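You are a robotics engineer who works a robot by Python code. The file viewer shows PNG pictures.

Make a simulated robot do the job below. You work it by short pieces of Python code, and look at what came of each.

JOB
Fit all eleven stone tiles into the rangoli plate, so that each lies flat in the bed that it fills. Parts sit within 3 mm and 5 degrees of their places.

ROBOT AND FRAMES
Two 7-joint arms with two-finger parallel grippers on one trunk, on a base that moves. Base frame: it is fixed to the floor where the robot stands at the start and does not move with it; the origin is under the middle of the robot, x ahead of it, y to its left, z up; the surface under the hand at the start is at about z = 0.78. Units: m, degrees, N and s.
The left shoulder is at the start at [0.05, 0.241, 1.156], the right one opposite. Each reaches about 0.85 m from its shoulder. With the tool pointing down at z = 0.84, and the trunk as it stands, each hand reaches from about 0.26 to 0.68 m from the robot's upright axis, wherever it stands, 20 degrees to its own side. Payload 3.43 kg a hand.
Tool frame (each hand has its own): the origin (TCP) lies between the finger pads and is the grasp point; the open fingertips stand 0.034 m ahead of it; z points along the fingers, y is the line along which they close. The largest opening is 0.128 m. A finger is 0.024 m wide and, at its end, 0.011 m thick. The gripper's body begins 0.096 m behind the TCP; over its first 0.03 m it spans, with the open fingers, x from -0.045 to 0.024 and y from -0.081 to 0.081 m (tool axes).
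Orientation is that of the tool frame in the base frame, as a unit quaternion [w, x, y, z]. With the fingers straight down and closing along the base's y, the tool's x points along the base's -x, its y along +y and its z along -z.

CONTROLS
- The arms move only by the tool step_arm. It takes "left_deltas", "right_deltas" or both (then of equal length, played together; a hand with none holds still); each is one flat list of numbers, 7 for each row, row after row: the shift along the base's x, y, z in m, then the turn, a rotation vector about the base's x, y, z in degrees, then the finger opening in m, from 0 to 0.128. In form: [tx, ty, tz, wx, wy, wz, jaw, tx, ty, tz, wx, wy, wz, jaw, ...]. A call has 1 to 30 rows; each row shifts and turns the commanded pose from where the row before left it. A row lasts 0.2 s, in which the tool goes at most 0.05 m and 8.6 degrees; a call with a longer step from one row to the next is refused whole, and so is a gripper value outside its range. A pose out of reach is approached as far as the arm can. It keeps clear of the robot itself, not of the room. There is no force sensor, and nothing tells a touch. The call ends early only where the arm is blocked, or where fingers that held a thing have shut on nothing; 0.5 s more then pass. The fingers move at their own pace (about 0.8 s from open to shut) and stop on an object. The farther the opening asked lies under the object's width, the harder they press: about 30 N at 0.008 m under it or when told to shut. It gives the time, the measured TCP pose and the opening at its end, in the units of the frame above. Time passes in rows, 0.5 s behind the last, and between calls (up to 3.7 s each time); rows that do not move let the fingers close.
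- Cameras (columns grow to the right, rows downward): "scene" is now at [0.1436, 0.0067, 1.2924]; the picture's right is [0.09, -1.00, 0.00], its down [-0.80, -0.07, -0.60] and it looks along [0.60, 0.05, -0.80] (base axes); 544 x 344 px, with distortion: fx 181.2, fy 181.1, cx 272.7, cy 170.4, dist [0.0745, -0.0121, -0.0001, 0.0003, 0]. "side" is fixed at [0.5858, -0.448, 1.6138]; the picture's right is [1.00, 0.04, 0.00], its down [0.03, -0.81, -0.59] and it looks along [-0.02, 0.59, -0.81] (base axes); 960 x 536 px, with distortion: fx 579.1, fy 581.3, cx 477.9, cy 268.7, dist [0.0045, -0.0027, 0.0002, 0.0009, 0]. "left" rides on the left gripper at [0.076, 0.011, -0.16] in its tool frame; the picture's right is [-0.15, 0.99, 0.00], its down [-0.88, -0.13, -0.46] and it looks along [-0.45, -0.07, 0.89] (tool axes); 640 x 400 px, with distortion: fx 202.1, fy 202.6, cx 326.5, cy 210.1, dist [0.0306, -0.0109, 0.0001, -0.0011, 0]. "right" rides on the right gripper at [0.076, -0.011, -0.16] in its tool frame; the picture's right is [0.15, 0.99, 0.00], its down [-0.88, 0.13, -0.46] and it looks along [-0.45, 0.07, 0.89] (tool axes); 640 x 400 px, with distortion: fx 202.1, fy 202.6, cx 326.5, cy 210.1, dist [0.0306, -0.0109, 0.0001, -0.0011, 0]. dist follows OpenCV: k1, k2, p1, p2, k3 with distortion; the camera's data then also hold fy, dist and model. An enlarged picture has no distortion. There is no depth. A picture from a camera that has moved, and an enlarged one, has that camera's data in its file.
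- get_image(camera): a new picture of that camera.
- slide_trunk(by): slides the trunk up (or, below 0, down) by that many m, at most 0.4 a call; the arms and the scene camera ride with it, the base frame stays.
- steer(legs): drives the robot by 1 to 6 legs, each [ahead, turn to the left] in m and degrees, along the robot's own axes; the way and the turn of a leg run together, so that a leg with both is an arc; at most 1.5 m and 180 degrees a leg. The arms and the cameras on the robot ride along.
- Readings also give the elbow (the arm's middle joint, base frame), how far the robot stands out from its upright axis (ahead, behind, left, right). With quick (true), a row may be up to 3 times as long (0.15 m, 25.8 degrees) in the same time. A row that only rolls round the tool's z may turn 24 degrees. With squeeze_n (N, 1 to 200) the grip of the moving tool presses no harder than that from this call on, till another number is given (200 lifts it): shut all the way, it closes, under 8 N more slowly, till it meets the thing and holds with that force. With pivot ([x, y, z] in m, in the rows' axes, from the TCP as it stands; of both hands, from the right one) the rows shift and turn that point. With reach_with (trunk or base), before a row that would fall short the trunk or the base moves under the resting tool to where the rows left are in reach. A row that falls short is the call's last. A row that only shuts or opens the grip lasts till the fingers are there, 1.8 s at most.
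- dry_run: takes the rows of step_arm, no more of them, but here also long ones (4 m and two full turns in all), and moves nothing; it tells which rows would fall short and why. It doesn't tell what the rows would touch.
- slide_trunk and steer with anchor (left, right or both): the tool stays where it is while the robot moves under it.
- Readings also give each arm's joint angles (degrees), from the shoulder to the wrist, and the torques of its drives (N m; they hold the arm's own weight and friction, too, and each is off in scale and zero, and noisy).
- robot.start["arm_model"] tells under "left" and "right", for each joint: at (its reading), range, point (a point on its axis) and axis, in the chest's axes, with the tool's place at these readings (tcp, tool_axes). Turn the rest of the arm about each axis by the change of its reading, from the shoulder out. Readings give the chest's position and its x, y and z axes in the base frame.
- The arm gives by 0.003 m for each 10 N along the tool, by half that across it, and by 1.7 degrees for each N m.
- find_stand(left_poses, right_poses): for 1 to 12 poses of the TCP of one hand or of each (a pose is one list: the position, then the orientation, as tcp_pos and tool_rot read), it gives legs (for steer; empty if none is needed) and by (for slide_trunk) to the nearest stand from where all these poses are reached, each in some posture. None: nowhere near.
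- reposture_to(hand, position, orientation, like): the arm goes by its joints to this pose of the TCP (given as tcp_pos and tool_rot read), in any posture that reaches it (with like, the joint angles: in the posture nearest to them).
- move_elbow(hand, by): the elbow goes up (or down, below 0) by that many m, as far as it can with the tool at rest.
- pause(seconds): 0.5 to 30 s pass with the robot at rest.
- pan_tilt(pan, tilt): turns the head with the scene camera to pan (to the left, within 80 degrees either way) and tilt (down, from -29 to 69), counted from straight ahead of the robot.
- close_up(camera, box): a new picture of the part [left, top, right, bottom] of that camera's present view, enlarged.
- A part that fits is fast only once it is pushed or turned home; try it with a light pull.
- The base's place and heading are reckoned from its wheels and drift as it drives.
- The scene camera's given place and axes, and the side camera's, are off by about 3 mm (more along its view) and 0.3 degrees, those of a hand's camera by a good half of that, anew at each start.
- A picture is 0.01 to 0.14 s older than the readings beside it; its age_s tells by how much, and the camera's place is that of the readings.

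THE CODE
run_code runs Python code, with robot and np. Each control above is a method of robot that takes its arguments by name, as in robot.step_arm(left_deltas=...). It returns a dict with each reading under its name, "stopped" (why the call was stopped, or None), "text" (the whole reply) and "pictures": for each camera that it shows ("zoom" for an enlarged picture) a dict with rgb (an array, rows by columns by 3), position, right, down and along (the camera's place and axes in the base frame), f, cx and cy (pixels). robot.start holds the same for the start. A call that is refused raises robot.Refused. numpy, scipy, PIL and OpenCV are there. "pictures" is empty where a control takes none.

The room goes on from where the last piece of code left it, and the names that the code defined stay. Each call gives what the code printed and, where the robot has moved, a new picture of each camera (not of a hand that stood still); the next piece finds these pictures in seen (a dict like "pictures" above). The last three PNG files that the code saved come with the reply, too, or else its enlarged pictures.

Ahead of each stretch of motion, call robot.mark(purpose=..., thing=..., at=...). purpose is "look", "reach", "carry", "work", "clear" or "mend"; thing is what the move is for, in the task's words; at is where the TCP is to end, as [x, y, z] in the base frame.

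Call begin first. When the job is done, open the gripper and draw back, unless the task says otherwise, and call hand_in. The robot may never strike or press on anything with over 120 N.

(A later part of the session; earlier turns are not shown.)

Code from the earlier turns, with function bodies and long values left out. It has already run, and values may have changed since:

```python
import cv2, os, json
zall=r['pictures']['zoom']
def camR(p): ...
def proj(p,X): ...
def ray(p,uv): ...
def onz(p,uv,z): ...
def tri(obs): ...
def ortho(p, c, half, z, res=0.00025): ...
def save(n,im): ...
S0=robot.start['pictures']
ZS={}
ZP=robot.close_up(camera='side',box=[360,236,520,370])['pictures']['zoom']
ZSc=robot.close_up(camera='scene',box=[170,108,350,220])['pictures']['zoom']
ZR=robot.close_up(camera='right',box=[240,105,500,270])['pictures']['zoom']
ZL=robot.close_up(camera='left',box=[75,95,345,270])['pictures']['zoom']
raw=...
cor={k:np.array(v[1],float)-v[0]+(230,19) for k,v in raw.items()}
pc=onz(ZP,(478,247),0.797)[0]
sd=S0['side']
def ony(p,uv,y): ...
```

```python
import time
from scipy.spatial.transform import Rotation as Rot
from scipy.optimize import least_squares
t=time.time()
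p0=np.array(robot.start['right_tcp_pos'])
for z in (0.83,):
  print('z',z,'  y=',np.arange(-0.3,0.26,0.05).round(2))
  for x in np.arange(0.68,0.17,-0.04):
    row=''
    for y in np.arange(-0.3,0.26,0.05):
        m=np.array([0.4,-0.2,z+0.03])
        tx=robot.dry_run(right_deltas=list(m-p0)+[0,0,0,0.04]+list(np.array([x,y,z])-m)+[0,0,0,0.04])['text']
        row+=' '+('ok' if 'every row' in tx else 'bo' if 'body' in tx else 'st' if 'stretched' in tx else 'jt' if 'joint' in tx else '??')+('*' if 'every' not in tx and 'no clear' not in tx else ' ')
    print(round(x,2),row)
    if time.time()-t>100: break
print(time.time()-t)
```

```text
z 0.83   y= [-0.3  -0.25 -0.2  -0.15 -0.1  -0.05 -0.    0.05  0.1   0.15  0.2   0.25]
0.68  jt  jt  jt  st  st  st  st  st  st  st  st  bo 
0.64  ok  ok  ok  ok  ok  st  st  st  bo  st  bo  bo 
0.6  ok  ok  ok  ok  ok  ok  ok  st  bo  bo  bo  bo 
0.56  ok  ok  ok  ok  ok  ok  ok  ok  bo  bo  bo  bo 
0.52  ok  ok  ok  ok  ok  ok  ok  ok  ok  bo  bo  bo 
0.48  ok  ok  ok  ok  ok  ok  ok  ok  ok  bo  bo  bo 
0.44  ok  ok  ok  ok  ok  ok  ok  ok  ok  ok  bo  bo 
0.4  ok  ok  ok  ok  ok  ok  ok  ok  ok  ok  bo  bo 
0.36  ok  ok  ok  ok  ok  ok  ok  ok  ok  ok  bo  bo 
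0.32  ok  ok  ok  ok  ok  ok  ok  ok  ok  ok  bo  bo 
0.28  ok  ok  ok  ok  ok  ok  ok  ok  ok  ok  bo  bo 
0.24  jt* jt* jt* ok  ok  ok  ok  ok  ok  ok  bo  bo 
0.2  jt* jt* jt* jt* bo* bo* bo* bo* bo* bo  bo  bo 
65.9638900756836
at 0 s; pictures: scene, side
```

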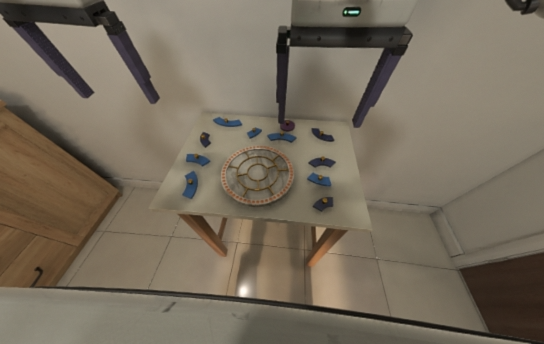

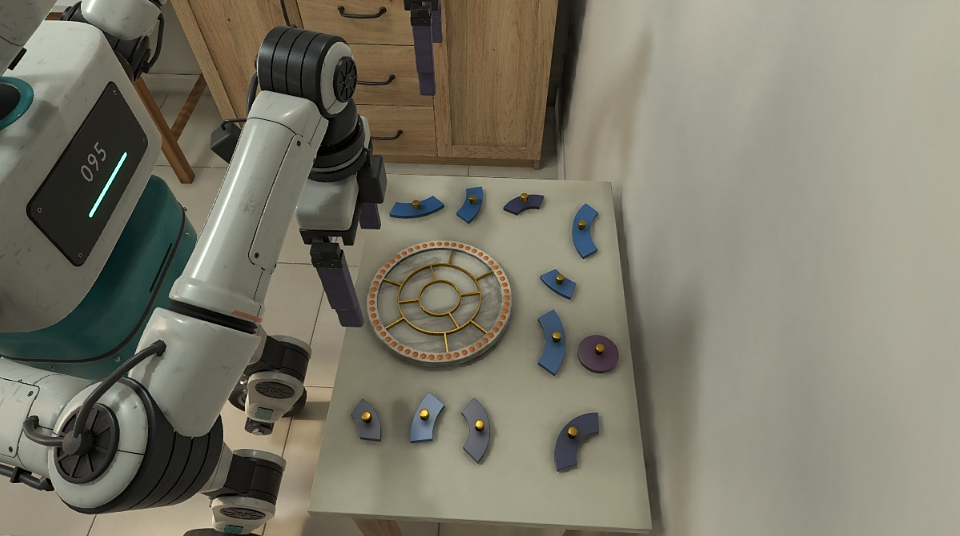

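```python
lib=r'''
from scipy.ndimage import map_coordinates, gaussian_filter1d
def gn(P,blocks,free,iters=6,verbose=False):
    # blocks: (fun(P)->res (in sigmas), [names], robust)
    idx={};n=0
    for k in free: idx[k]=slice(n,n+len(P[k])); n+=len(P[k])
    for it in range(iters):
        H=np.eye(n)*1e-3; g=np.zeros(n); cost=0
        for fun,names,rob in blocks:
            r=fun(P)
            if len(r)==0: continue
            cols=[];ii=[]
            for k in names:
                if k not in idx: continue
                for j in range(len(P[k])):
                    o=P[k][j]; P[k][j]=o+1e-6; cols.append((fun(P)-r)/1e-6); P[k][j]=o; ii.append(idx[k].start+j)
            if not cols: continue
            J=np.array(cols).T; w=1/(1+(r/1.5)**2) if rob else np.ones(len(r))
            if rob: w=w*rob
            H[np.ix_(ii,ii)]+=J.T@(J*w[:,None]); g[ii]+=J.T@(w*r); cost+=(w*r*r).sum()
        d=-np.linalg.solve(H,g)
        for k in free: P[k]=P[k]+d[idx[k]]
    C=np.sqrt(np.diag(np.linalg.inv(H)))
    return {k:C[idx[k]] for k in free}
def adj(p,*es):
    # camera corrected by errors (shift, turn) in its own axes
    if '_R' not in p: p['_R']=camR(p)
    R=p['_R']; c=np.asarray(p['position'],float)
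    for e in es:
        c=c+e[:3]@R; R=cv2.Rodrigues(np.array(e[3:6]))[0].T@R
    return (c,R,p['f'],p['cx'],p['cy'])
def pj(cam,X):
    c,R,f,cx,cy=cam; Y=(X-c)@R.T
    return np.stack([f*Y[...,0]/Y[...,2]+cx,f*Y[...,1]/Y[...,2]+cy],-1)
def aspic(cam,p):
    return dict(position=cam[0],right=cam[1][0],down=cam[1][1],along=cam[1][2],f=cam[2],cx=cam[3],cy=cam[4],rgb=p['rgb'])
def Rz(a):
    c,s=np.cos(a),np.sin(a); return np.array([[c,-s,0],[s,c,0],[0,0,1.]])
RING=dict(A=2,B=2,C=1,D=2,E=2,F=2,G=0,H=1,I=1,J=2,K=1)
NA=dict(A=30,B=27,C=22,D=38,E=20,F=34,G=70,H=30,I=26,J=24,K=20)
def rmid(P,k):
    return 0. if k=='G' else float(np.mean(P['tr%d'%RING[k]][:2]))
def outline(P,k):
    # tile frame: origin at mid radius on the axis of symmetry, on the top face; x outward
    if k=='G':
        a=np.linspace(0,2*np.pi,NA[k],endpoint=False); N=np.c_[np.cos(a),np.sin(a),0*a]; return N*P['tr0'][0],N
    ri,ro,g=P['tr%d'%RING[k]]; al=P['al'+k][0]; X=[];N=[]
    for r,s in((ri,-1),(ro,1)):
        a=np.linspace(-1,1,NA[k])*(al-np.arcsin(g/r)-0.0025/r); u=np.c_[np.cos(a),np.sin(a),0*a]; X.append(u*r);N.append(u*s)
    for s in(-1,1):
        u=np.array([np.cos(al),s*np.sin(al),0]); n=np.array([-np.sin(al),s*np.cos(al),0])
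        X.append(np.linspace(ri+.0025,ro-.0025,14)[:,None]*u-g*n); N.append(np.tile(n,(14,1)))
    return np.vstack(X)-[(ri+ro)/2,0,0],np.vstack(N)
def poseR(v):
    # v: x,y,z,yaw,tiltx,tilty
    return np.array(v[:3]),cv2.Rodrigues(np.array([v[4],v[5],0.]))[0]@Rz(v[3])
BEV=0.0006
def tile_sil(P,k,o,R,c,sel=None):
    X,N=outline(P,k); cl=(c-o)@R; V=cl-X; V/=np.linalg.norm(V,axis=1)[:,None]
    nv=(V*N).sum(1); ang=np.arctan2(nv,V[:,2])
    bot=(nv>0.12) if sel is None else sel
    Z=np.array([0,0,1.]); m=N*np.cos(ang)[:,None]-Z*np.sin(ang)[:,None]
    S=X-BEV*N+BEV*m-Z*np.where(bot,P['th'][0]-BEV,BEV)[:,None]
    ok=(nv<0.02)|(nv>0.28)
    return S@R.T+o,np.cross(Z,N)@R.T,m@R.T,bot,ok
def knob_sil(P,o,R,c,k):
    # far half of the rounded top rim and both flanks
    r,h,b=P['kn']; ok_=o+R[:,0]*P['ko'+k][0]; Z=R[:,2]
    v=c-(ok_+Z*h); v/=np.linalg.norm(v); e1=v-Z*(v@Z); e1/=np.linalg.norm(e1); e2=np.cross(Z,e1)
    a=np.radians(np.linspace(90,270,17)); N=np.cos(a)[:,None]*e1+np.sin(a)[:,None]*e2
    X=ok_+Z*(h-b)+N*(r-b); V=c-X; ang=np.arctan2((V*N).sum(1),V@Z)
    m=N*np.cos(ang)[:,None]-Z*np.sin(ang)[:,None]
    return X+b*m,np.cross(Z,N),m
def plate_out(P):
    r1,r2,r3,w=P['pr']; X=[];N=[];sp=P['sp']
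    for r,n in((r1,48),(r2,90)):
        a=np.linspace(0,2*np.pi,n,endpoint=False);u=np.c_[np.cos(a),np.sin(a),0*a]
        for s in(-1,1): X.append(u*(r+s*w/2));N.append(u*s)
    for i,a in enumerate(sp):
        lo,hi=(r1,r2) if i<4 else (r2,r3)
        u=np.array([np.cos(a),np.sin(a),0]);n=np.array([-u[1],u[0],0])
        for s in(-1,1): X.append(np.linspace(lo+.007,hi-.007,9)[:,None]*u+s*w/2*n);N.append(np.tile(n*s,(9,1)))
    return np.vstack(X),np.vstack(N)
def plate_sil(P,c,sel=None,pl=None):
    pl=P['pl'] if pl is None else pl
    X,N=plate_out(P); R=Rz(pl[3]); X=X@R.T+pl[:3]; N=N@R.T
    V=c-X; V/=np.linalg.norm(V,axis=1)[:,None]; nv=(V*N).sum(1)
    bot=nv>0 if sel is None else sel; Z=np.array([0,0,1.])
    return X-Z*(bot*P['wh'][0])[:,None],np.cross(Z,N),N,bot,(nv<0.0)|(nv>0.2)
def f_blue(c): return (c[...,2]-c[...,1])/(c[...,1]+c[...,2]+10)
def f_gold(c): return (c[...,0]-c[...,2])/(c[...,0]+c[...,2]+10)
def edges(p,cam,S,T,M,ok,w,kind):
    # search w metres to each side; returns index, image points, normals, px per m
    u=pj(cam,S); t=pj(cam,S+1e-4*T)-u; t/=np.linalg.norm(t,axis=1)[:,None]; n=np.c_[-t[:,1],t[:,0]]
    n*=np.sign(((pj(cam,S+1e-4*M)-u)*n).sum(1))[:,None]
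    sc=cam[2]/np.median((S-cam[0])@cam[1][2]); W=max(w*sc,2.0); off=max(0.0007*sc,2.0)
    Hh,Ww=p['rgb'].shape[:2]; mg=W+off+3
    ok=ok&(u[:,0]>mg)&(u[:,0]<Ww-mg)&(u[:,1]>mg)&(u[:,1]<Hh-mg); ii=np.where(ok)[0]
    if len(ii)==0: return ii,np.zeros((0,2)),np.zeros((0,2)),sc
    s=np.arange(-(W+off+1),W+off+1.01,0.25)
    G=u[ii,None,None,:]+s[None,:,None,None]*n[ii,None,None,:]+np.array([-2,-1,0,1,2.])[None,None,:,None]*t[ii,None,None,:]
    pr=cv2.remap(p['rgb'].astype(np.float32),G[...,0].reshape(len(ii),-1).astype(np.float32),G[...,1].reshape(len(ii),-1).astype(np.float32),cv2.INTER_LINEAR).reshape(G.shape[:3]+(3,)).mean(2)
    gr=np.linalg.norm(gaussian_filter1d(pr,3,axis=1,order=1),axis=2)*4
    sm=gaussian_filter1d(pr,2,axis=1); k=int(off*4); ins=np.roll(sm,k,1); out=np.roll(sm,-k,1)
    if kind=='tile': gate=(f_blue(ins)>-0.01)&(f_blue(out)<-0.025)&(f_blue(ins)-f_blue(out)>0.06)
    elif kind=='gold': gate=(f_gold(ins)>0.3)&(f_gold(out)<0.25)&(f_gold(ins)-f_gold(out)>0.15)&(f_blue(out)<0)
    elif kind=='knob': gate=(f_gold(ins)>0.25)&(f_gold(ins)-f_gold(out)>0.15)
    else: gate=np.ones(gr.shape,bool)
    pk=(gr>=np.roll(gr,1,1))&(gr>np.roll(gr,-1,1))&(np.abs(s)<=W)&gate&(gr>3)
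    scv=np.where(pk,gr*np.exp(-0.5*(s/W)**2),0); j=scv.argmax(1); good=scv.max(1)>0; j=np.clip(j,1,len(s)-2); ar=np.arange(len(ii))
    a,b,c=gr[ar,j-1],gr[ar,j],gr[ar,j+1]; d=s[j]+0.25*np.clip(0.5*(a-c)/(a-2*b+c-1e-9),-1,1)
    q=u[ii]+d[:,None]*n[ii]
    return ii[good],q[good],n[ii][good],sc
def sig(sc): return np.hypot(0.35,0.00012*sc)
def blk_tile(P,p,camf,cn,k,posef,pn,w,vis=None):
    cam=camf(P); S,T,M,bot,ok=tile_sil(P,k,*posef(P),cam[0])
    if vis is not None: ok=ok&vis(cam[0],S)
    ii,q,n,sc=edges(p,cam,S,T,M,ok,w,'tile'); p.setdefault('_q',[]).append(q)
    def f(P):
        cam=camf(P); return ((pj(cam,tile_sil(P,k,*posef(P),cam[0],bot)[0][ii])-q)*n).sum(1)/sig(sc)
    return (f,cn+pn+['th','tr%d'%RING[k],'al'+k],0.3)
def blk_knob(P,p,camf,cn,k,posef,pn,w,vis=None):
    cam=camf(P); S,T,M=knob_sil(P,*posef(P),cam[0],k); ok=np.ones(len(S),bool)
    if vis is not None: ok=ok&vis(cam[0],S)
    ii,q,n,sc=edges(p,cam,S,T,M,ok,w,'knob'); p.setdefault('_q',[]).append(q)
    def f(P):
        cam=camf(P); return ((pj(cam,knob_sil(P,*posef(P),cam[0],k)[0][ii])-q)*n).sum(1)/sig(sc)
    return (f,cn+pn+['kn','ko'+k],0.3)
def blk_plate(P,p,camf,cn,w,vis=None):
    cam=camf(P); S,T,M,bot,ok=plate_sil(P,cam[0])
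    if vis is not None: ok=ok&vis(cam[0],S)
    ii,q,n,sc=edges(p,cam,S,T,M,ok,w,'gold'); p.setdefault('_q',[]).append(q)
    def f(P):
        cam=camf(P); return ((pj(cam,plate_sil(P,cam[0],bot)[0][ii])-q)*n).sum(1)/sig(sc)
    return (f,cn+['pl','pr','sp','wh'],0.3)
def prior(k,mu,sd):
    mu=np.array(mu,float).copy(); sd=np.array(sd,float); return (lambda P:(P[k]-mu)/sd,[k],0)
def draw(p,cam,pts,scale=1):
    im=cv2.resize(p['rgb'],None,fx=scale,fy=scale,interpolation=cv2.INTER_CUBIC)
    T=lambda u:tuple(np.clip(((u+.5)*scale-.5)*16,-1e6,1e6).astype(int).tolist())
    for q in p.get('_q',[]):
        for u in q: cv2.circle(im,T(u),30,(0,255,0),-1,cv2.LINE_AA,4)
    for S in pts:
        for u in pj(cam,S): cv2.circle(im,T(u),12,(255,0,0),-1,cv2.LINE_AA,4)
    return im
'''
exec(lib)
A_=lambda *a:np.array(a,float)
P=dict(tr0=A_(0.032),tr1=A_(0.0366,0.067,0.0022),tr2=A_(0.0715,0.1035,0.0022),th=A_(0.008),zt=A_(0.789),kn=A_(0.007,0.019,0.002),
 pl=A_(0.5000,0.0899,0.797,0),pr=A_(0.0345,0.0695,0.1047,0.002),wh=A_(0.0075),sp=np.radians([10.1,107.6,190.9,300.6,33.1,81.5,161.9,217.7,281,321.4]))
BED=dict(I=(0,1),C=(1,2),H=(2,3),K=(3,0),J=(4,5),D=(5,6),B=(6,7),A=(7,8),E=(8,9),F=(9,4))
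for k in RING:
    P['ko'+k]=A_(0)
    if k=='G':
        P['alG']=A_(0);P['tG']=np.r_[onz(ZS['G'],(253+230,250+19),0.789)[0][:2],0];continue
    i,j=BED[k]; al=((P['sp'][j]-P['sp'][i])%(2*np.pi))/2; P['al'+k]=A_(al)
    Q=onz(ZS[k],cor[k],0.789)[:,:2]; d=Q[3]-Q[2]; u=A_(d[1],-d[0])/np.linalg.norm(d)
    if u@(Q[2]+Q[3]-Q[0]-Q[1])<0:u=-u
    ri,ro,g=P['tr%d'%RING[k]]
    P['t'+k]=np.r_[(Q[2]+Q[3])/2+u*((ri+ro)/2-ro*np.cos(al-g/ro)),np.arctan2(u[1],u[0])]
for c in('side','scene','left','right'): P['e'+c]=np.zeros(6)
def tpose(k): return lambda P:(np.r_[P['t'+k][:2],P['zt'][0]],Rz(P['t'+k][2]))
def cf(p,*names): return lambda P:adj(p,*[P[n] for n in names])
views=[(ZS[k],'side',k,False) for k in RING]+[(ZP,'side','',True)]
def build(views,w):
    B=[]
    for p,c,ks,pl in views:
        p['_q']=[]; cn=['e'+c]; camf=cf(p,*cn)
        for k in ks:
            B.append(blk_tile(P,p,camf,cn,k,tpose(k),['t'+k,'zt'],w)); B.append(blk_knob(P,p,camf,cn,k,tpose(k),['t'+k,'zt'],w))
        if pl: B.append(blk_plate(P,p,camf,cn,w))
    return B
d2r=np.pi/180
def priors():
    B=[prior('e'+c,np.zeros(6),np.array([.002,.002,.003,.2*d2r,.2*d2r,.2*d2r])*s) for c,s in(('side',1),('scene',1),('left',.8),('right',.8))]
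    B+=[prior('pl',[.5,.09,.797,0],[1,1,.01,1e-6]),prior('tr1',[.0366,.067,.0022],[.01,.01,.0005]),prior('tr2',[.0715,.1035,.0022],[.01,.01,.0005]),prior('pr',[.0345,.0695,.1047,.002],[.01,.01,1e-5,.001]),prior('kn',[.007,.019,.002],[.002,.005,.0005]),prior('tG',[.76,0,0],[1,1,1e-5]),prior('koG',[0],[1e-6])]
    B+=[prior('ko'+k,[0],[.003]) for k in RING]
    return B
shape=['tr0','tr1','tr2','th','kn','pl','pr','wh','sp']+[a+k for a in('t','al','ko') for k in RING]
for w in(0.003,0.0015,0.001):
    B=build(views,w); sd_=gn(P,B+priors()+[prior('pl',[.5,.09,.797,0],[1,1,1e-5,1])],shape,4)
print({k:P[k] for k in shape})
print([ (len(b[0](P)),float(np.median(np.abs(b[0](P))).round(2))) for b in B if len(b[0](P))])
ims=[draw(ZS[k],adj(ZS[k]),[tile_sil(P,k,*tpose(k)(P),ZP['position'])[0],knob_sil(P,*tpose(k)(P),ZP['position'],k)[0]])[19:519,230:730] for k in 'ACFGHJ']
save('a.png',np.vstack([np.hstack(ims[0:3]),np.hstack(ims[3:6])]))
save('b.png',draw(ZP,adj(ZP),[plate_sil(P,ZP['position'])[0]],1.5))
```

```text
{'tr0': array([0.0323]), 'tr1': array([0.0368, 0.0673, 0.0023]), 'tr2': array([0.0717, 0.1044, 0.0022]), 'th': array([0.0086]), 'kn': array([0.0069, 0.0172, 0.002 ]), 'pl': array([ 0.4998,  0.0897,  0.797 , -0.    ]), 'pr': array([0.0347, 0.0699, 0.1047, 0.0023]), 'wh': array([0.0077]), 'sp': array([0.1882, 1.8747, 3.3256, 5.2556, 0.5875, 1.4259, 2.8152, 3.7962, 4.9088, 5.6078]), 'tA': array([ 0.4397,  0.2948, -1.2964]), 'tB': array([ 0.5464,  0.313 , -0.229 ]), 'tC': array([0.6446, 0.3209, 1.9606]), 'tD': array([0.7505, 0.2565, 3.0425]), 'tE': array([ 0.7041,  0.1325, -2.2778]), 'tF': array([ 0.6935,  0.0183, -0.0206]), 'tG': array([ 0.7607, -0.0012,  0.    ]), 'tH': array([ 0.7098, -0.138 ,  2.5101]), 'tI': array([ 0.5758, -0.1327,  0.0999]), 'tJ': array([ 0.4941,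 -0.1195,  2.8801]), 'tK': array([ 0.4098, -0.1266,  0.5196]), 'alA': array([0.5581]), 'alB': array([0.49]), 'alC': array([0.7279]), 'alD': array([0.7004]), 'alE': array([0.3501]), 'alF': array([0.6293]), 'alG': array([0.]), 'alH': array([0.9716]), 'alI': array([0.8471]), 'alJ': array([0.4196]), 'alK': array([0.6052]), 'koA': array([0.0001]), 'koB': array([-0.0001]), 'koC': array([-0.0001]), 'koD': array([0.]), 'koE': array([0.0001]), 'koF': array([-0.]), 'koG': array([0.]), 'koH': array([0.0001]), 'koI': array([0.]), 'koJ': array([0.]), 'koK': array([0.0001])}
[(83, 0.16), (17, 0.12), (64, 0.19), (17, 0.14), (46, 0.21), (17, 0.13), (81, 0.16), (17, 0.11), (49, 0.09), (17, 0.24), (69, 0.12), (17, 0.11), (41, 0.09), (17, 0.26), (47, 0.12), (17, 0.29), (44, 0.1), (17, 0.08), (52, 0.08), (17, 0.35), (37, 0.1), (17, 0.37), (377, 0.4)]
at 0 s; pictures: a.png, b.png
```

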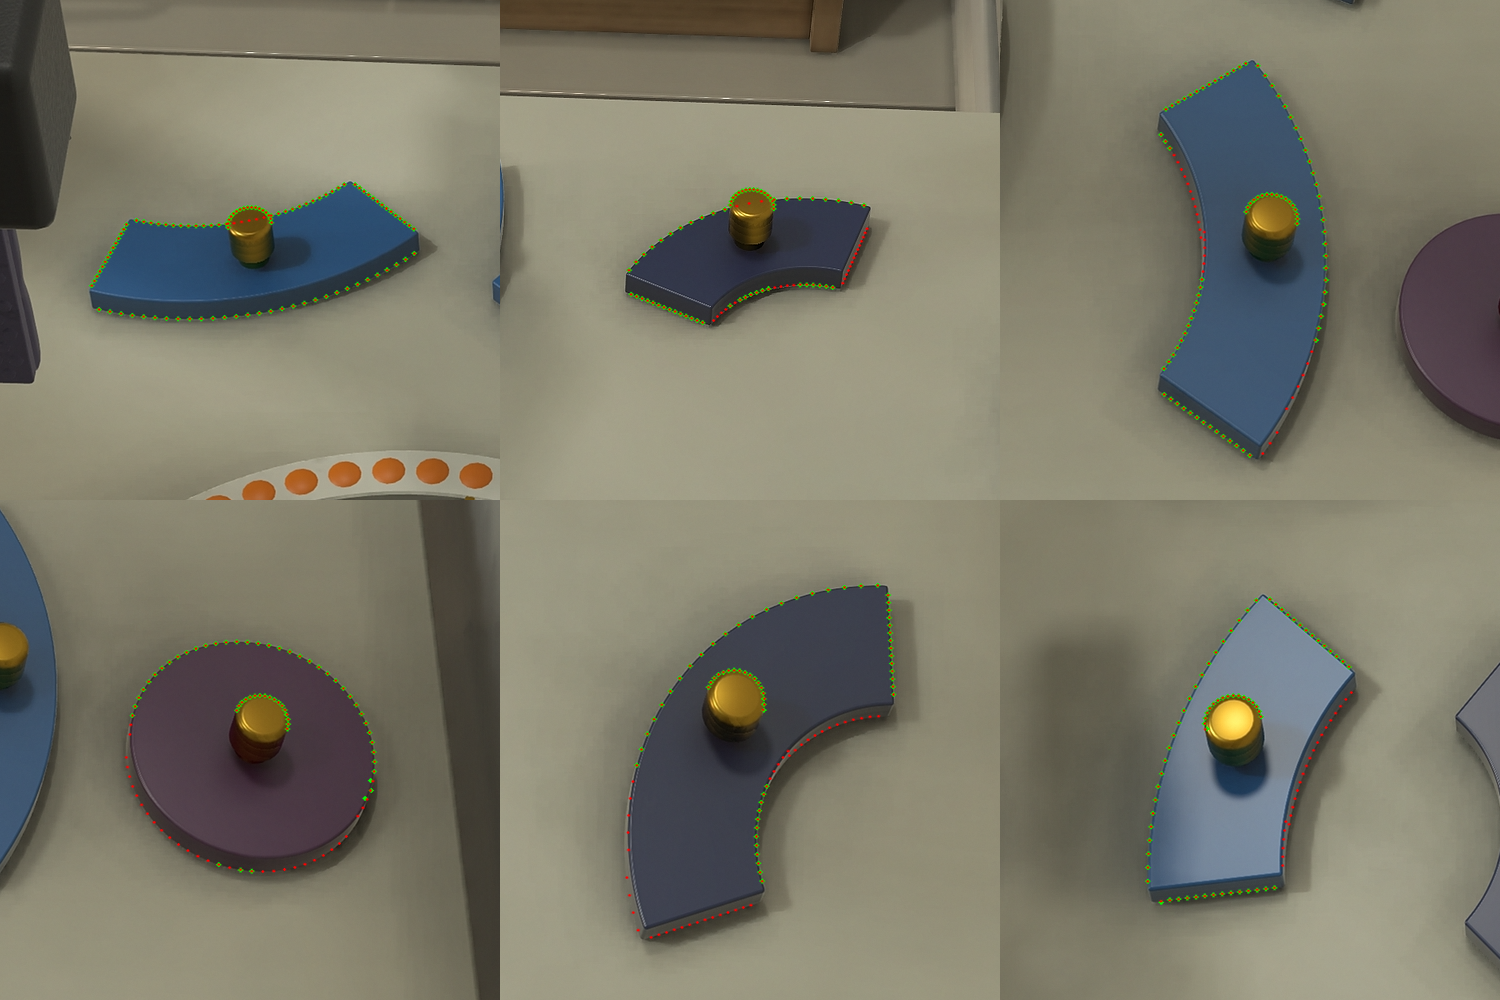

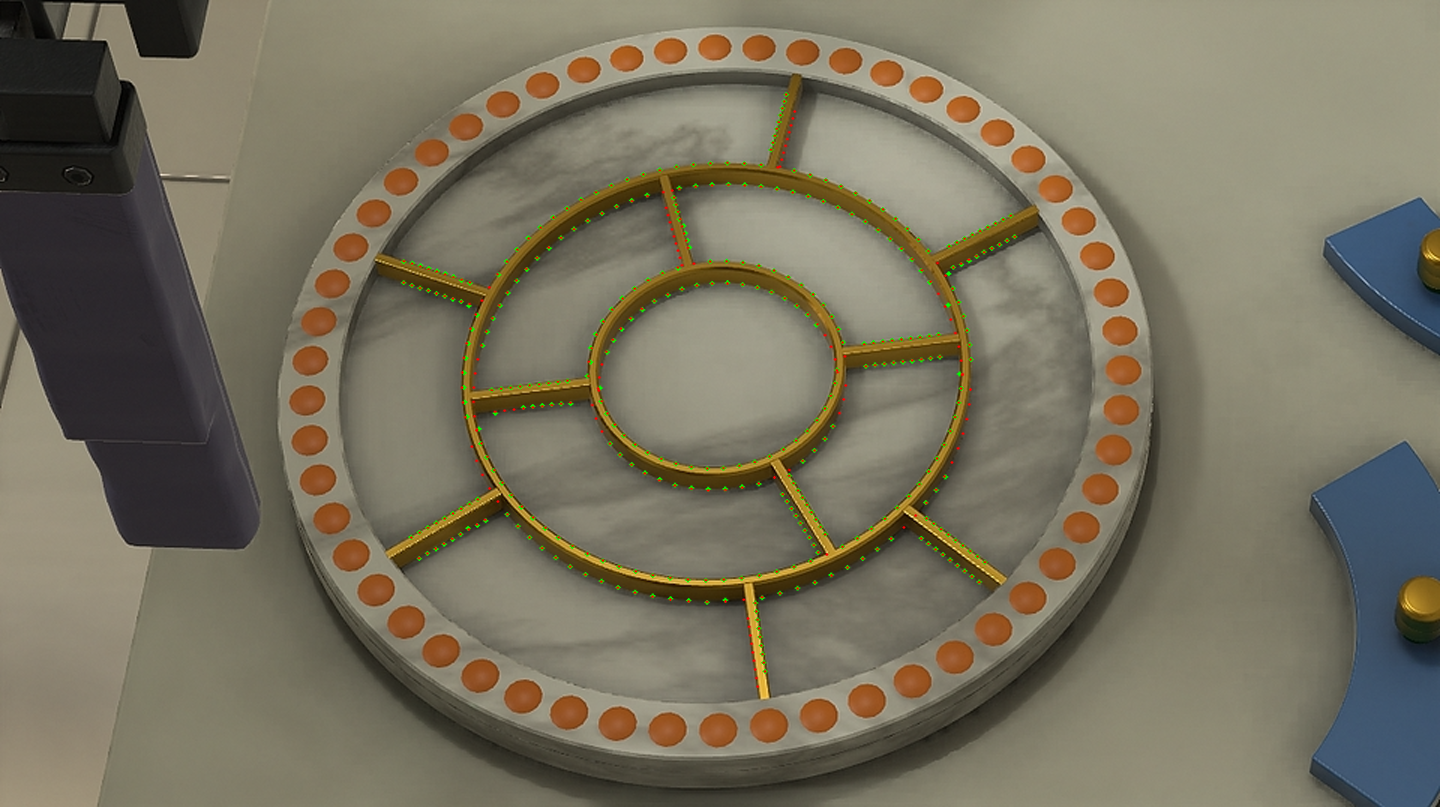

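```python
def qR(q): return Rot.from_quat(np.r_[q[1:],q[0]]).as_matrix()
def mkvis(st,hands=('left','right'),T=None,mg=0.002):
    def vis(c,S):
        ok=np.ones(len(S),bool)
        for h in hands:
            o=np.array(st[h+'_tcp_pos']);R=qR(st[h+'_tool_rot']);g=st[h+'_opening']/2
            if T is not None: o=T[1]@o+T[0];R=T[1]@R
            a=(c-o)@R; D=(S-o)@R-a; D[np.abs(D)<1e-12]=1e-12
            bx=[((-.045,-.081,-.15),(.024,.081,-.096))]
            for (z0,z1,hw,t) in((0.005,0.034,.012,.012),(-.02,.005,.014,.018),(-.096,-.02,.016,.024)):
                bx+=[((-hw,g,z0),(hw,g+t,z1)),((-hw,-g-t,z0),(hw,-g,z1))]
            for lo,hi in bx:
                t0=(np.array(lo)-mg-a)/D;t1=(np.array(hi)+mg-a)/D
                tn=np.minimum(t0,t1).max(1);tf=np.maximum(t0,t1).min(1)
                ok&=~((tn<tf)&(tn<1)&(tf>0))
        return ok
    return vis
def zoom_at(camn,pic,pts,mg=0.012):
    pts=np.array(pts); Q=np.vstack([pts+[a*mg,b*mg,0] for a in(-1,1) for b in(-1,1)])
    uv=proj(pic,Q); Hh,Ww=pic['rgb'].shape[:2]
    lo=uv.min(0);hi=uv.max(0);c=(lo+hi)/2;hf=np.maximum((hi-lo)/2,[Ww/12,Hh/12])
    box=[max(0,c[0]-hf[0]),max(0,c[1]-hf[1]),min(Ww,c[0]+hf[0]),min(Hh,c[1]+hf[1])]
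    return robot.close_up(camera=camn,box=[int(round(b)) for b in box])['pictures']['zoom']
def tpts(k): 
    o,R=tpose(k)(P); return outline(P,k)[0]@R.T+o
ppts=P['pl'][:3]+0.112*np.array([[np.cos(a),np.sin(a),0] for a in np.arange(0,6.28,.3)])
v0=mkvis(robot.start)
views=[(ZS[k],'side',k,False) for k in RING]+[(ZP,'side','',True)]
for c,ks in(('scene','ABCDEFGHIJK'),('right','ABEFHIJK'),('left','ABCDHIJK')):
    for k in ks: views.append((zoom_at(c,S0[c],tpts(k),0.02),c,k,False))
    views.append((zoom_at(c,S0[c],ppts),c,'',True))
def build(views,w):
    B=[]
    for p,c,ks,pl in views:
        p['_q']=[]; cn=['e'+c]; camf=cf(p,*cn)
        for k in ks:
            B.append(blk_tile(P,p,camf,cn,k,tpose(k),['t'+k,'zt'],w,v0)); B.append(blk_knob(P,p,camf,cn,k,tpose(k),['t'+k,'zt'],w,v0))
        if pl: B.append(blk_plate(P,p,camf,cn,w,v0))
    return B
cams=['e'+c for c in('side','scene','left','right')]
for w in(0.007,0.004,0.002):
    B=build(views,w); gn(P,B+priors(),cams[1:],4)
for w in(0.002,0.0012,0.001):
    B=build(views,w); sd_=gn(P,B+priors(),shape+cams+['zt'],4)
for k in shape+cams+['zt']:
    if k[:2] not in('ko',): print(k,P[k],sd_[k])
print([ (len(b[0](P)),float(np.median(np.abs(b[0](P))).round(2))) for b in B if len(b[0](P))])
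ims=[cv2.resize(draw(p,adj(p,P['e'+c]),[plate_sil(P,p['position'])[0]]),(640,400)) for p,c,ks,pl in views if pl]
save('a.png',np.vstack([np.hstack(ims[:2]),np.hstack(ims[2:])]))
```

```text
tr0 [0.0322] [0.0001]
tr1 [0.0367 0.0672 0.0023] [0.0002 0.0003 0.0002]
tr2 [0.0715 0.104  0.0022] [0.0004 0.0004 0.0002]
th [0.0087] [0.0001]
kn [0.0069 0.0172 0.002 ] [0.     0.0002 0.0003]
pl [0.502  0.085  0.7992 0.    ] [0.0011 0.0009 0.0018 0.    ]
pr [0.0345 0.0694 0.1047 0.0026] [0.0001 0.0002 0.     0.0001]
wh [0.0069] [0.0001]
sp [0.1815 1.8718 3.3205 5.2567 0.582  1.4188 2.8139 3.7915 4.9081 5.6066] [0.002  0.002  0.0018 0.0018 0.0018 0.0016 0.0015 0.0016 0.0016 0.0015]
tA [ 0.4424  0.291  -1.3011] [0.0011 0.0012 0.0017]
tB [ 0.5488  0.3088 -0.233 ] [0.0012 0.0012 0.0019]
tC [0.6469 0.3162 1.9569] [0.0013 0.0013 0.0025]
tD [0.7523 0.2518 3.0402] [0.0015 0.0012 0.0017]
tE [ 0.7057  0.1284 -2.2803] [0.0014 0.0011 0.0031]
tF [ 0.6949  0.0146 -0.0238] [0.0014 0.001  0.0017]
tG [ 0.762 -0.005  0.   ] [0.0015 0.0011 0.    ]
tH [ 0.7109 -0.1412  2.5057] [0.0014 0.0012 0.002 ]
tI [ 0.5772 -0.1355  0.0973] [0.0011 0.0011 0.0019]
tJ [ 0.4957 -0.1223  2.8769] [0.001  0.0011 0.002 ]
tK [ 0.4115 -0.129   0.5216] [0.001  0.0011 0.0023]
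alA [0.5583] [0.0021]
alB [0.4889] [0.0021]
alC [0.7257] [0.0034]
alD [0.6992] [0.0023]
alE [0.3494] [0.0022]
alF [0.629] [0.0022]
alG [0.] [31.6228]
alH [0.9691] [0.0033]
alI [0.8465] [0.0033]
alJ [0.4187] [0.002]
alK [0.6035] [0.0032]
eside [ 0.0015  0.0016 -0.0001 -0.0012  0.0004  0.0027] [0.0013 0.0012 0.0021 0.0004 0.0009 0.0011]
escene [ 0.0025 -0.0006  0.0036 -0.002   0.0049  0.001 ] [0.001  0.0011 0.0013 0.0003 0.0009 0.0011]
eleft [ 0.0001  0.0001 -0.0012 -0.0021  0.0007 -0.0008] [0.0013 0.001  0.0013 0.0004 0.0007 0.0012]
eright [ 0.0024 -0.0012 -0.0029  0.0038 -0.0007 -0.0019] [0.001  0.0009 0.0013 0.0006 0.0008 0.0012]
zt [0.7895] [0.0018]
[(83, 0.16), (17, 0.35), (66, 0.31), (17, 0.26), (45, 0.25), (17, 0.26), (81, 0.17), (17, 0.06), (49, 0.09), (17, 0.26), (69, 0.18), (17, 0.16), (42, 0.3), (17, 0.15), (47, 0.15), (17, 0.23), (44, 0.19), (17, 0.17), (52, 0.3), (17, 0.44), (37, 0.23), (17, 0.3), (372, 0.73), (60, 0.25), (17, 0.16), (73, 0.12), (17, 0.28), (51, 0.17), (17, 0.47), (96, 0.15), (17, 0.4), (46, 0.14), (17, 0.25), (92, 0.09), (17, 0.45), (40, 0.4), (16, 0.39), (74, 0.11), (17, 0.11), (56, 0.15), (17, 0.29), (70, 0.15), (17, 0.46), (42, 0.23), (17, 0.51), (378, 0.47), (80, 0.23), (17, 0.16), (61, 0.29), (17, 0.12), (28, 0.16), (55, 0.26), (23, 0.38), (36, 0.69), (17, 0.85), (52, 0.13), (17, 0.23), (47, 0.33), (17, 0.22), (307, 0.44), (44, 0.18), (17, 0.58), (41, 0.35), (17, 0.22), (40, 0.3), (17, 0.34), (30, 0.23), (23, 0.27), (61, 0.19), (17, 0.76), (66, 0.29), (17, 0.64), (41, 0.15), (17, 1.05), (358, 0.34)]
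at 0 s; pictures: a.png
```

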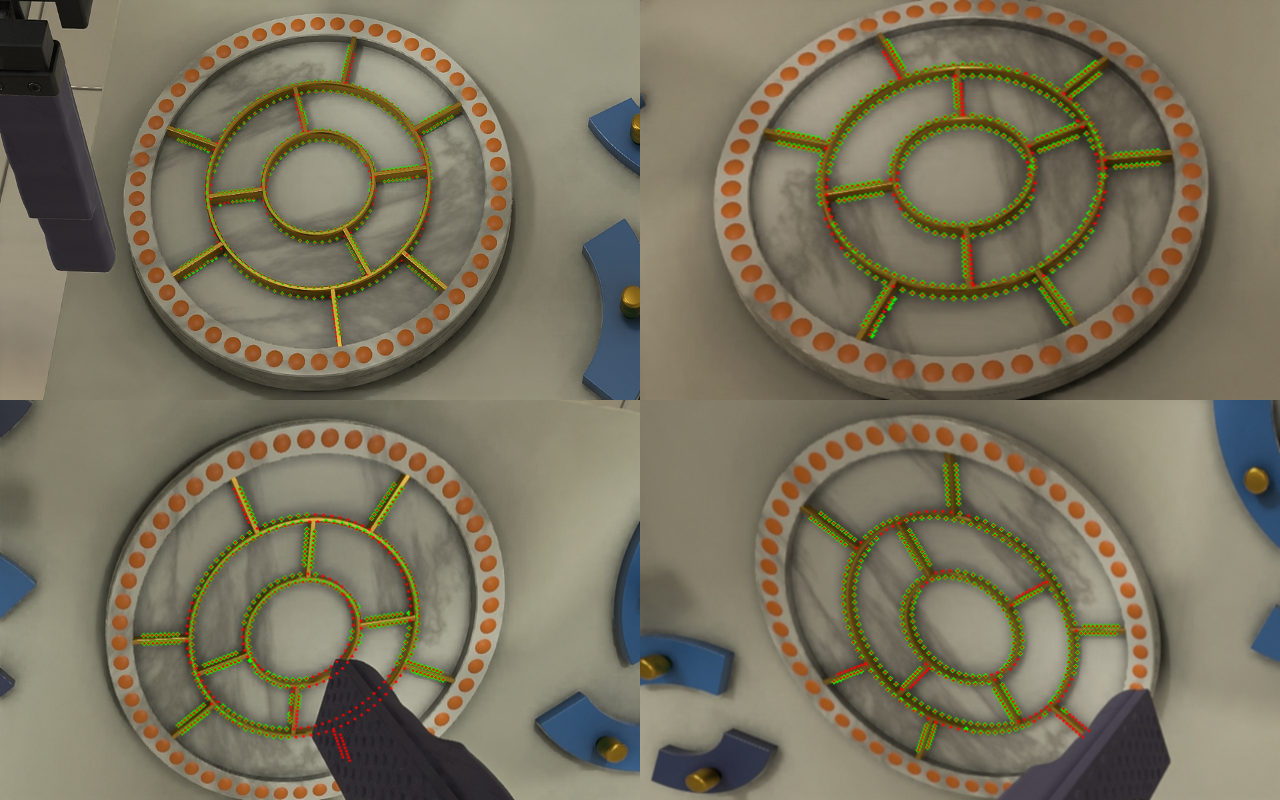

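```python
def find_dots(p):
    if '_dots' in p: return p['_dots']
    im=cv2.GaussianBlur(p['rgb'].astype(np.float32),(0,0),0.7)
    f=(im[...,0]-im[...,1])/(im[...,0]+im[...,1]+10)
    n,lab,stt,cen=cv2.connectedComponentsWithStats(((f>0.165)&(im[...,0]>im[...,2]*1.4)).astype(np.uint8))
    out=[];Hh,Ww=f.shape
    for i in range(1,n):
        x,y,w,h,a=stt[i]
        if a<20 or x<1 or y<1 or x+w>=Ww or y+h>=Hh: continue
        m=lab[y:y+h,x:x+w]==i
        if np.median(f[y:y+h,x:x+w][m])<0.22: continue
        yy,xx=np.nonzero(m); ae=4*np.pi*np.sqrt(max(np.linalg.det(np.cov(xx,yy,bias=True)+np.eye(2)/12),1e-9))
        if a/ae<0.975: continue
        out.append([*cen[i],a])
    p['_dots']=np.array(out).reshape(-1,3); return p['_dots']
D_=find_dots(ZP);print(len(D_))
Q=onz(aspic(adj(ZP,P['eside']),ZP),D_[:,:2],P['pl'][2])-P['pl'][:3]
o=np.argsort(np.arctan2(Q[:,1],Q[:,0]));Q=Q[o]
print((np.hypot(Q[:,0],Q[:,1])*1000).round(1)); print((np.degrees(np.arctan2(Q[:,1],Q[:,0]))+180-np.arange(len(Q))*360/len(Q)).round(2))
def bedpose(k,P=P):
    if k=='G': return P['pl'][:2].copy(),0.
    i,j=BED[k]; a=P['sp'][i]+((P['sp'][j]-P['sp'][i])%(2*np.pi))/2+P['pl'][3]
    return P['pl'][:2]+rmid(P,k)*A_(np.cos(a),np.sin(a)),a
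wrap=lambda a:(a+np.pi)%(2*np.pi)-np.pi
for k in RING:
    b,a=bedpose(k); print(k,P['t'+k][:2],b,round(np.degrees(wrap(a-P['t'+k][2])),1), 'tile/bed angle',round(np.degrees(2*P['al'+k][0]),1), round(np.degrees((P['sp'][BED[k][1]]-P['sp'][BED[k][0]])%(2*np.pi)),1) if k!='G' else '')
def test_stand(fw,th):
    bx=A_(fw*np.cos(th*d2r/2),fw*np.sin(th*d2r/2)); R=Rz(-th*d2r)[:2,:2]
    for k in RING:
        s=A_(1,-1) if k in 'ABCDE' else A_(1,1); out=[]
        for xy,z in((P['t'+k][:2],0.826),(bedpose(k)[0],0.836)):
            q=np.r_[R@(xy-bx)*s,z]; m=A_(.4,-.15,.88)
            tx=robot.dry_run(right_deltas=list(m-p0)+[0,0,0,0.04]+list(q+[0,0,.045]-m)+[0,0,0,0.04]+[0,0,-.045,0,0,0,.04])['text']
            out+=[q.round(3),tx[:110]]
        print(k,*out)
test_stand(0.155,5)
```

```text
54
[113.4 113.3 113.2 113.2 113.1 113.1 113.  113.  113.  113.  112.9 112.9 112.9 112.9 112.9 112.9 112.9 112.9 112.9 112.9 112.9 112.9 113.  113.
 113.  113.1 113.2 113.2 113.3 113.3 113.4 113.5 113.5 113.5 113.6 113.7 113.7 113.7 113.8 113.8 113.8 113.8 113.9 113.9 113.8 113.8 113.8 113.8
 113.7 113.7 113.6 113.5 113.5 113.4]
[1.   1.   0.99 1.02 1.04 1.04 1.07 1.09 1.09 1.11 1.14 1.15 1.19 1.21 1.25 1.24 1.29 1.3  1.34 1.35 1.37 1.41 1.42 1.42 1.45 1.44 1.46 1.48 1.48
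 1.48 1.47 1.48 1.48 1.44 1.46 1.44 1.4  1.37 1.38 1.33 1.31 1.27 1.24 1.21 1.16 1.13 1.12 1.07 1.07 1.04 1.02 1.   0.99 1.  ]
A [0.4424 0.291 ] [0.4709 0.003 ] -36.2 tile/bed angle 64.0 64.0
B [0.5488 0.3088] [0.4154 0.071 ] -157.4 tile/bed angle 56.0 56.0
C [0.6469 0.3162] [0.4576 0.112 ] 36.6 tile/bed angle 83.2 83.0
D [0.7523 0.2518] [0.4565 0.1601] -52.9 tile/bed angle 80.1 79.9
E [0.7057 0.1284] [0.5475 0.01  ] 71.9 tile/bed angle 40.0 40.0
F [0.6949 0.0146] [0.5897 0.0809] -1.3 tile/bed angle 72.1 72.1
G [ 0.762 -0.005] [0.502 0.085] -0.0 tile/bed angle 0.0 
H [ 0.7109 -0.1412] [0.4806 0.0377] 102.2 tile/bed angle 111.0 110.9
I [ 0.5772 -0.1355] [0.5289 0.1295] 53.3 tile/bed angle 97.0 96.8
J [ 0.4957 -0.1223] [0.5494 0.1589] -107.5 tile/bed angle 48.0 47.9
K [ 0.4115 -0.129 ] [0.5494 0.0637] -54.1 tile/bed angle 69.2 69.2
A [ 0.311 -0.258  0.826] every row is in reach [0.314 0.031 0.836] every row is in reach
B [ 0.419 -0.267  0.826] every row is in reach [ 0.265 -0.041  0.836] every row is in reach
C [ 0.517 -0.265  0.826] every row is in reach [ 0.311 -0.078  0.836] every row is in reach
D [ 0.617 -0.192  0.826] every row is in reach [ 0.314 -0.126  0.836] every row is in reach
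E [ 0.559 -0.073  0.826] every row is in reach [0.391 0.031 0.836] every row is in reach
F [ 0.539 -0.039  0.826] every row is in reach [0.44  0.036 0.836] every row is in reach
G [ 0.604 -0.065  0.826] every row is in reach [0.353 0.048 0.836] every row is in reach
H [ 0.541 -0.196  0.826] every row is in reach [0.327 0.002 0.836] every row is in reach
I [ 0.408 -0.179  0.826] every row is in reach [0.383 0.09  0.836] every row is in reach
J [ 0.328 -0.158  0.826] every row is in reach [0.406 0.117 0.836] every row is in reach
K [ 0.244 -0.158  0.826] right hand would fall short: row 2 (row 2: joint 4 at its end (1 is at the shoulder); short by 0.011 m and 0.0 [0.398 0.022 0.836] every row is in reach
at 0 s; pictures: scene, side
```

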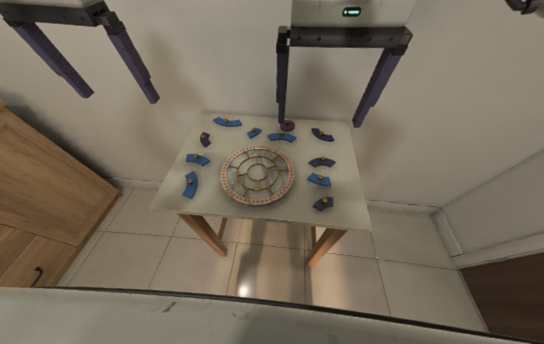

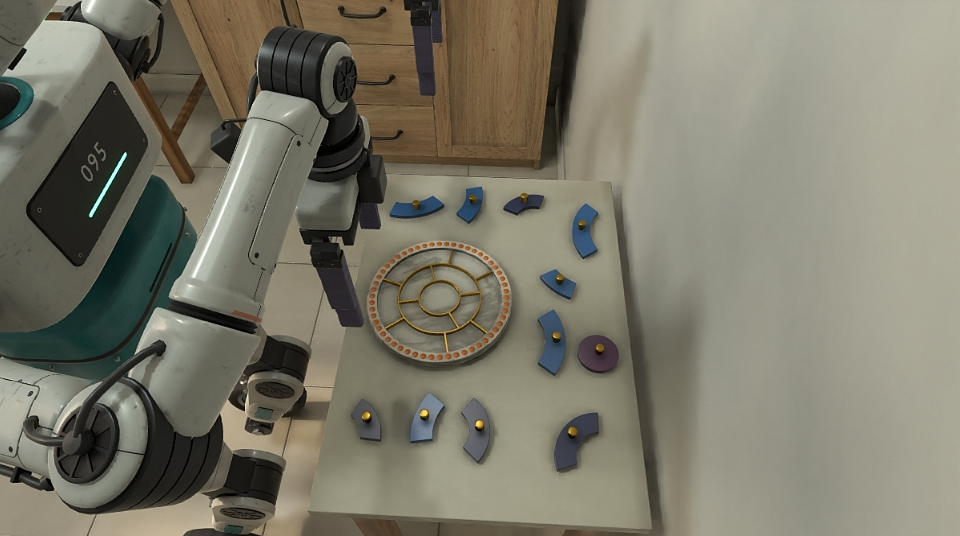

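```python
P['dot']=A_(0.1134,np.radians(-180+1.24),0.0007)
def dots3(P):
    a=P['dot'][1]+P['pl'][3]+np.arange(54)*2*np.pi/54
    return P['pl'][:3]+np.c_[P['dot'][0]*np.cos(a),P['dot'][0]*np.sin(a),np.full(54,P['dot'][2])]
def blk_dots(P,p,camf,cn,vis=None):
    cam=camf(P); D=find_dots(p); X=dots3(P); ii=[];q=[]
    ok=np.ones(54,bool) if vis is None else vis(cam[0],X)
    sc=cam[2]/np.median((X-cam[0])@cam[1][2])
    if len(D):
        W=onz(aspic(cam,p),D[:,:2],X[0,2])
        for d,wp in zip(D,W):
            j=np.argmin(np.linalg.norm(X-wp,axis=1)); u=pj(cam,X[j]+np.array([[0,0,0],[1e-4,0,0],[0,1e-4,0]])); ae=abs(np.linalg.det(u[1:]-u[0]))*1e8*np.pi*0.0049**2
            if ok[j] and np.linalg.norm(X[j]-wp)<0.005 and 0.8<d[2]/ae<1.25: ii.append(j);q.append(d[:2])
    ii=np.array(ii,int);q=np.array(q).reshape(-1,2); p.setdefault('_q',[]).append(q)
    return (lambda P:((pj(camf(P),dots3(P)[ii])-q)/sig(sc)).ravel(),cn+['pl','dot'],0.5)
def blk_plate(P,p,camf,cn,w,vis=None):
    cam=camf(P); S,T,M,bot,ok=plate_sil(P,cam[0])
    if vis is not None: ok=ok&vis(cam[0],S)
    ii,q,n,sc=edges(p,cam,S,T,M,ok,w,'gold'); p.setdefault('_q',[]).append(q); bn='b'+cn[0]
    def f(P):
        cam=camf(P); return (((pj(cam,plate_sil(P,cam[0],bot)[0][ii])-q)*n).sum(1)+P[bn][0])/sig(sc)
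    return (f,cn+['pl','pr','sp','wh',bn],0.2)
for c in cams: P['b'+c]=A_(0.2)
def build(views,w):
    B=[]
    for p,c,ks,pl in views:
        p['_q']=[]; cn=['e'+c]; camf=cf(p,*cn)
        for k in ks:
            B.append(blk_tile(P,p,camf,cn,k,tpose(k),['t'+k,'zt'],w,v0)); B.append(blk_knob(P,p,camf,cn,k,tpose(k),['t'+k,'zt'],w,v0))
        if pl: B+=[blk_plate(P,p,camf,cn,w,v0),blk_dots(P,p,camf,cn,v0)]
    return B
shape+=['dot']+['b'+c for c in cams]
for w in(0.0012,0.001):
    B0=build(views,w); sd_=gn(P,B0+priors(),shape+cams+['zt'],4)
for k in ['pl','pr','wh','dot','zt','th','tK']+cams+['b'+c for c in cams]: print(k,P[k],sd_[k])
print([ (len(b[0](P)),float(np.median(np.abs(b[0](P))).round(2))) for b in B0 if 'pl' in b[1]])

st=robot.start
RD=np.diag([-1.,1,-1])
def tR(yaw): return Rz(yaw*d2r)@RD
def hpose(h,s=None):
    s=st if s is None else s
    return np.array(s[h+'_tcp_pos'],float),qR(s[h+'_tool_rot'])
def ypr(R):
    M=R@RD; y=np.arctan2(M[1,0]-M[0,1],M[0,0]+M[1,1]); return np.r_[Rot.from_matrix(M@Rz(-y)).as_rotvec()[:2],y]/d2r
def path_rows(p0,R0,via,R1,jaw,rr=(0,1),vmax=0.042,wmax=8.0,cut=0.025,nmin=2):
    pts=[np.array(p0)]+[np.array(v,float) for v in via]; C=[pts[0]]
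    for i in range(1,len(pts)-1):
        a,b,c=pts[i-1:i+2]; la,lc=np.linalg.norm(a-b),np.linalg.norm(c-b)
        a=b+(a-b)*min(cut/la,.5); c=b+(c-b)*min(cut/lc,.5)
        C+=[(1-t)**2*a+2*t*(1-t)*b+t*t*c for t in np.linspace(0,1,12)]
    C=np.array(C+[pts[-1]]); s=np.r_[0,np.cumsum(np.linalg.norm(np.diff(C,axis=0),axis=1)+1e-9)]; L=s[-1]
    u=np.linspace(0,1,400); X=np.c_[[np.interp(u*L,s,C[:,i]) for i in range(3)]].T
    rv=Rot.from_matrix(R1@R0.T).as_rotvec()/d2r; fr=np.clip((u-rr[0])/(rr[1]-rr[0]),0,1)
    fr=gaussian_filter1d(fr,8,mode='nearest'); fr=(fr-fr[0])/(fr[-1]-fr[0])
    cst=np.r_[0,np.cumsum(np.maximum(L/399/vmax,np.diff(fr)*np.linalg.norm(rv)/wmax))]
    n=nmin
    while True:
        i=np.arange(n); v=np.minimum(1,np.minimum((i+0.7)/2.2,(n-1-i+0.4)/2.6))
        if v.sum()>=cst[-1]: break
        n+=1
    tt=np.r_[0,np.cumsum(v)]/v.sum()*cst[-1]
    Xs=np.c_[[np.interp(tt,cst,X[:,i]) for i in range(3)]].T; fs=np.interp(tt,cst,fr)
    return np.c_[np.diff(Xs,axis=0),np.diff(fs)[:,None]*rv,np.full(n,jaw)]
def show(h):
    p,R=hpose(h); print(h,'t',st['time'],p,ypr(R).round(2),'open',st[h+'_opening'],'q',st[h+'_joint angles'],'chest',st['chest position'],'stopped',st['stopped'])
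def run(h,rows,check=True):
    global st
    fl=[float(x) for x in np.ravel(rows)]
    if check:
        tx=robot.dry_run(**{h+'_deltas':fl})['text']
        if 'every row is in reach' not in tx: raise RuntimeError(tx)
    st=robot.step_arm(**{h+'_deltas':fl},squeeze_n=20); show(h)
    if st['stopped']: raise RuntimeError(st['text'])
tgt=np.r_[P['tK'][:2],0.862]
robot.mark(purpose='reach',thing='smallest inner-ring tile',at=[float(x) for x in np.r_[P['tK'][:2],0.827]])
rows=path_rows(*hpose('right'),[tgt+[0,0,.05],tgt],tR(30),0.036,rr=(0,.85)); print(rows)
run('right',rows)
```

```text
pl [0.5019 0.0851 0.7992 0.    ] [0.001  0.0009 0.0018 0.    ]
pr [0.0344 0.0694 0.1047 0.0022] [0.0001 0.0002 0.     0.0004]
wh [0.0066] [0.0003]
dot [ 0.1132 -3.1199  0.0007] [0.0003 0.0014 0.0001]
zt [0.7896] [0.0018]
th [0.0087] [0.0001]
tK [ 0.4115 -0.129   0.5217] [0.001  0.001  0.0023]
eside [ 0.0015  0.0016  0.     -0.0011  0.0004  0.0026] [0.0013 0.0012 0.0021 0.0004 0.0009 0.0011]
escene [ 0.0024 -0.0007  0.0035 -0.0023  0.0051  0.001 ] [0.001  0.0011 0.0013 0.0003 0.0009 0.0011]
eleft [ 0.0002  0.0001 -0.0011 -0.0021  0.0004 -0.0009] [0.0013 0.001  0.0013 0.0004 0.0007 0.0012]
eright [ 0.0023 -0.0012 -0.0029  0.0037 -0.0004 -0.0019] [0.001  0.0009 0.0013 0.0005 0.0007 0.0012]
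beside [0.6478] [0.5699]
bescene [0.4866] [0.4081]
beleft [0.3922] [0.4048]
beright [0.3236] [0.3915]
[(374, 0.73), (108, 0.2), (374, 0.57), (104, 0.18), (308, 0.51), (88, 0.16), (360, 0.32), (80, 0.24)]
[[-0.0015 -0.0042 -0.0109  0.      0.      1.408   0.036 ]
 [-0.0036 -0.0101 -0.0266  0.      0.      4.1032  0.036 ]
 [-0.0046 -0.0131 -0.0344  0.      0.      5.3128  0.036 ]
 [-0.0046 -0.0131 -0.0344  0.      0.      5.3128  0.036 ]
 [-0.0046 -0.0131 -0.0344  0.      0.      5.3128  0.036 ]
 [-0.0043 -0.0123 -0.0347  0.      0.      5.3128  0.036 ]
 [-0.0016 -0.0044 -0.0338  0.      0.      3.2354  0.036 ]
 [-0.     -0.     -0.02    0.      0.      0.0024  0.036 ]
 [ 0.      0.     -0.0057  0.      0.      0.      0.036 ]]
right t 2.3 [ 0.4115 -0.1296  0.8638] [-0.25  0.05 30.16] open 0.0681 q [83.5, 36.5, -93.0, 109.8, -97.3, 85.5, -136.5] chest [-0.0006, -0.0002, 1.1564] stopped None
at 2 s; pictures: scene, right, side
```

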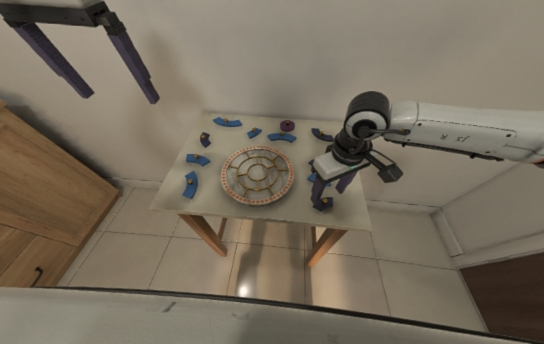

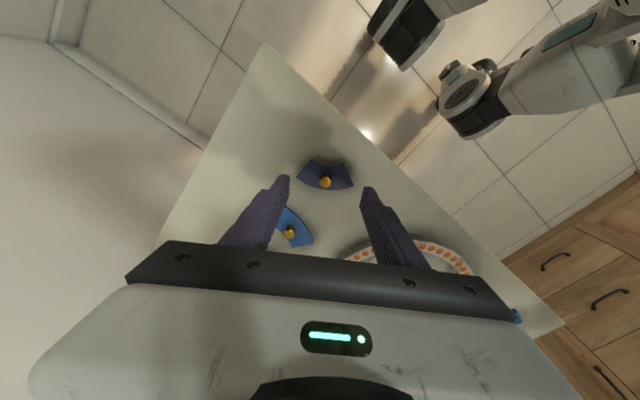

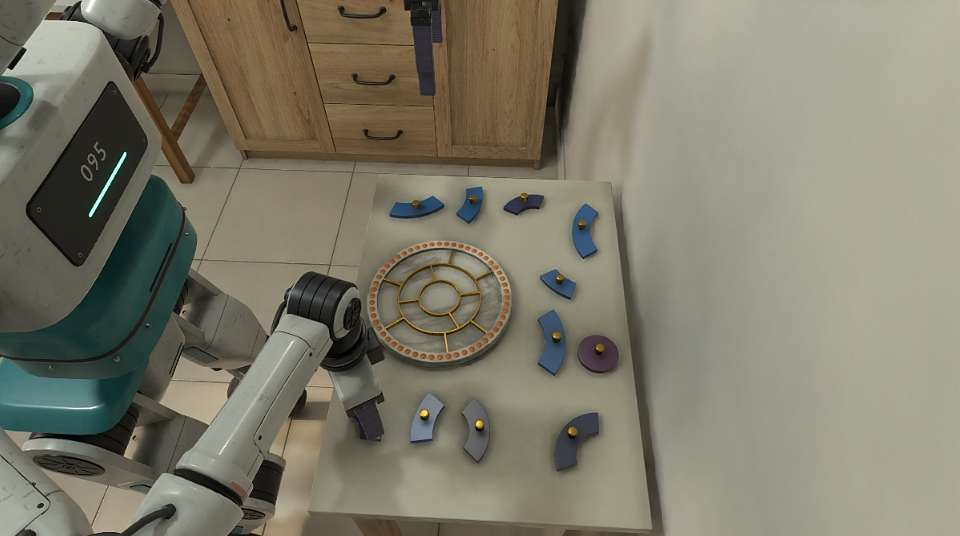

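```python
print(st['text'])
g=robot.get_image(camera='right');print(g['text'],g.keys())
z1=robot.close_up(camera='right',box=[246,140,406,240])['pictures']['zoom']
z2=robot.close_up(camera='scene',box=[280,165,371,222])['pictures']['zoom']
z3=robot.close_up(camera='side',box=[290,370,450,460])['pictures']['zoom']
def fpts(h,op=None):
    o,R=hpose(h); g=(st[h+'_opening'] if op is None else op)/2
    return np.array([[x,s*y,.034] for x in(-.012,0,.012) for y in(g,g+.011) for s in(-1,1)])@R.T+o
for n,z,c in(('a',z1,'right'),('b',z2,'scene'),('c',z3,'side')):
    cam=adj(z,P['e'+c]); save(n+'.png',draw(z,cam,[tile_sil(P,k,*tpose(k)(P),cam[0])[0] for k in 'KJ']+[knob_sil(P,*tpose('K')(P),cam[0],'K')[0],fpts('right')],2 if c!='side' else 1))
o,R=hpose('right');print((z1['position']-o)@R)
```

```text
time: 2.3
left_tcp_pos: [0.4819, 0.3553, 1.0887]
left_tool_rot: [0.0, 0.001, 1.0, 0.001]
left_opening: 0.128
left_joint angles: [-38.0, 133.6, 41.6, 84.6, 123.3, -88.3, 22.9]
left_joint torques: [11.09, 5.12, 6.09, -3.13, 0.05, 0.03, 0.06]
left_elbow: [0.1958, 0.4539, 1.3247]
right_tcp_pos: [0.4115, -0.1296, 0.8638]
right_tool_rot: [-0.001, -0.26, 0.965, -0.002]
right_opening: 0.0681
right_joint angles: [83.5, 36.5, -93.0, 109.8, -97.3, 85.5, -136.5]
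right_joint torques: [17.21, 0.5, 7.44, 0.2, -0.09, -0.01, 0.04]
right_elbow: [0.3097, -0.4102, 1.1279]
right joints allow a turn about the tool's z of: [310.0, -30.0]
trunk travel left (down, up): [-0.327, 0.074]
robot x, y, heading: [0.003, -0.0019, 0.1]
stands out: [0.527, 0.28, 0.529, 0.468]
chest position: [-0.0006, -0.0002, 1.1564]
chest axes: [[1.0, 0.0, 0.0], [0.0, 1.0, 0.0], [0.0, 0.0, 1.0]]
head pan, tilt: [5.2, 53.2]
taken dict_keys(['stopped', 'text', 'taken', 'pictures'])
[ 0.0729 -0.0104 -0.1591]
at 3 s; pictures: a.png, b.png, c.png
```

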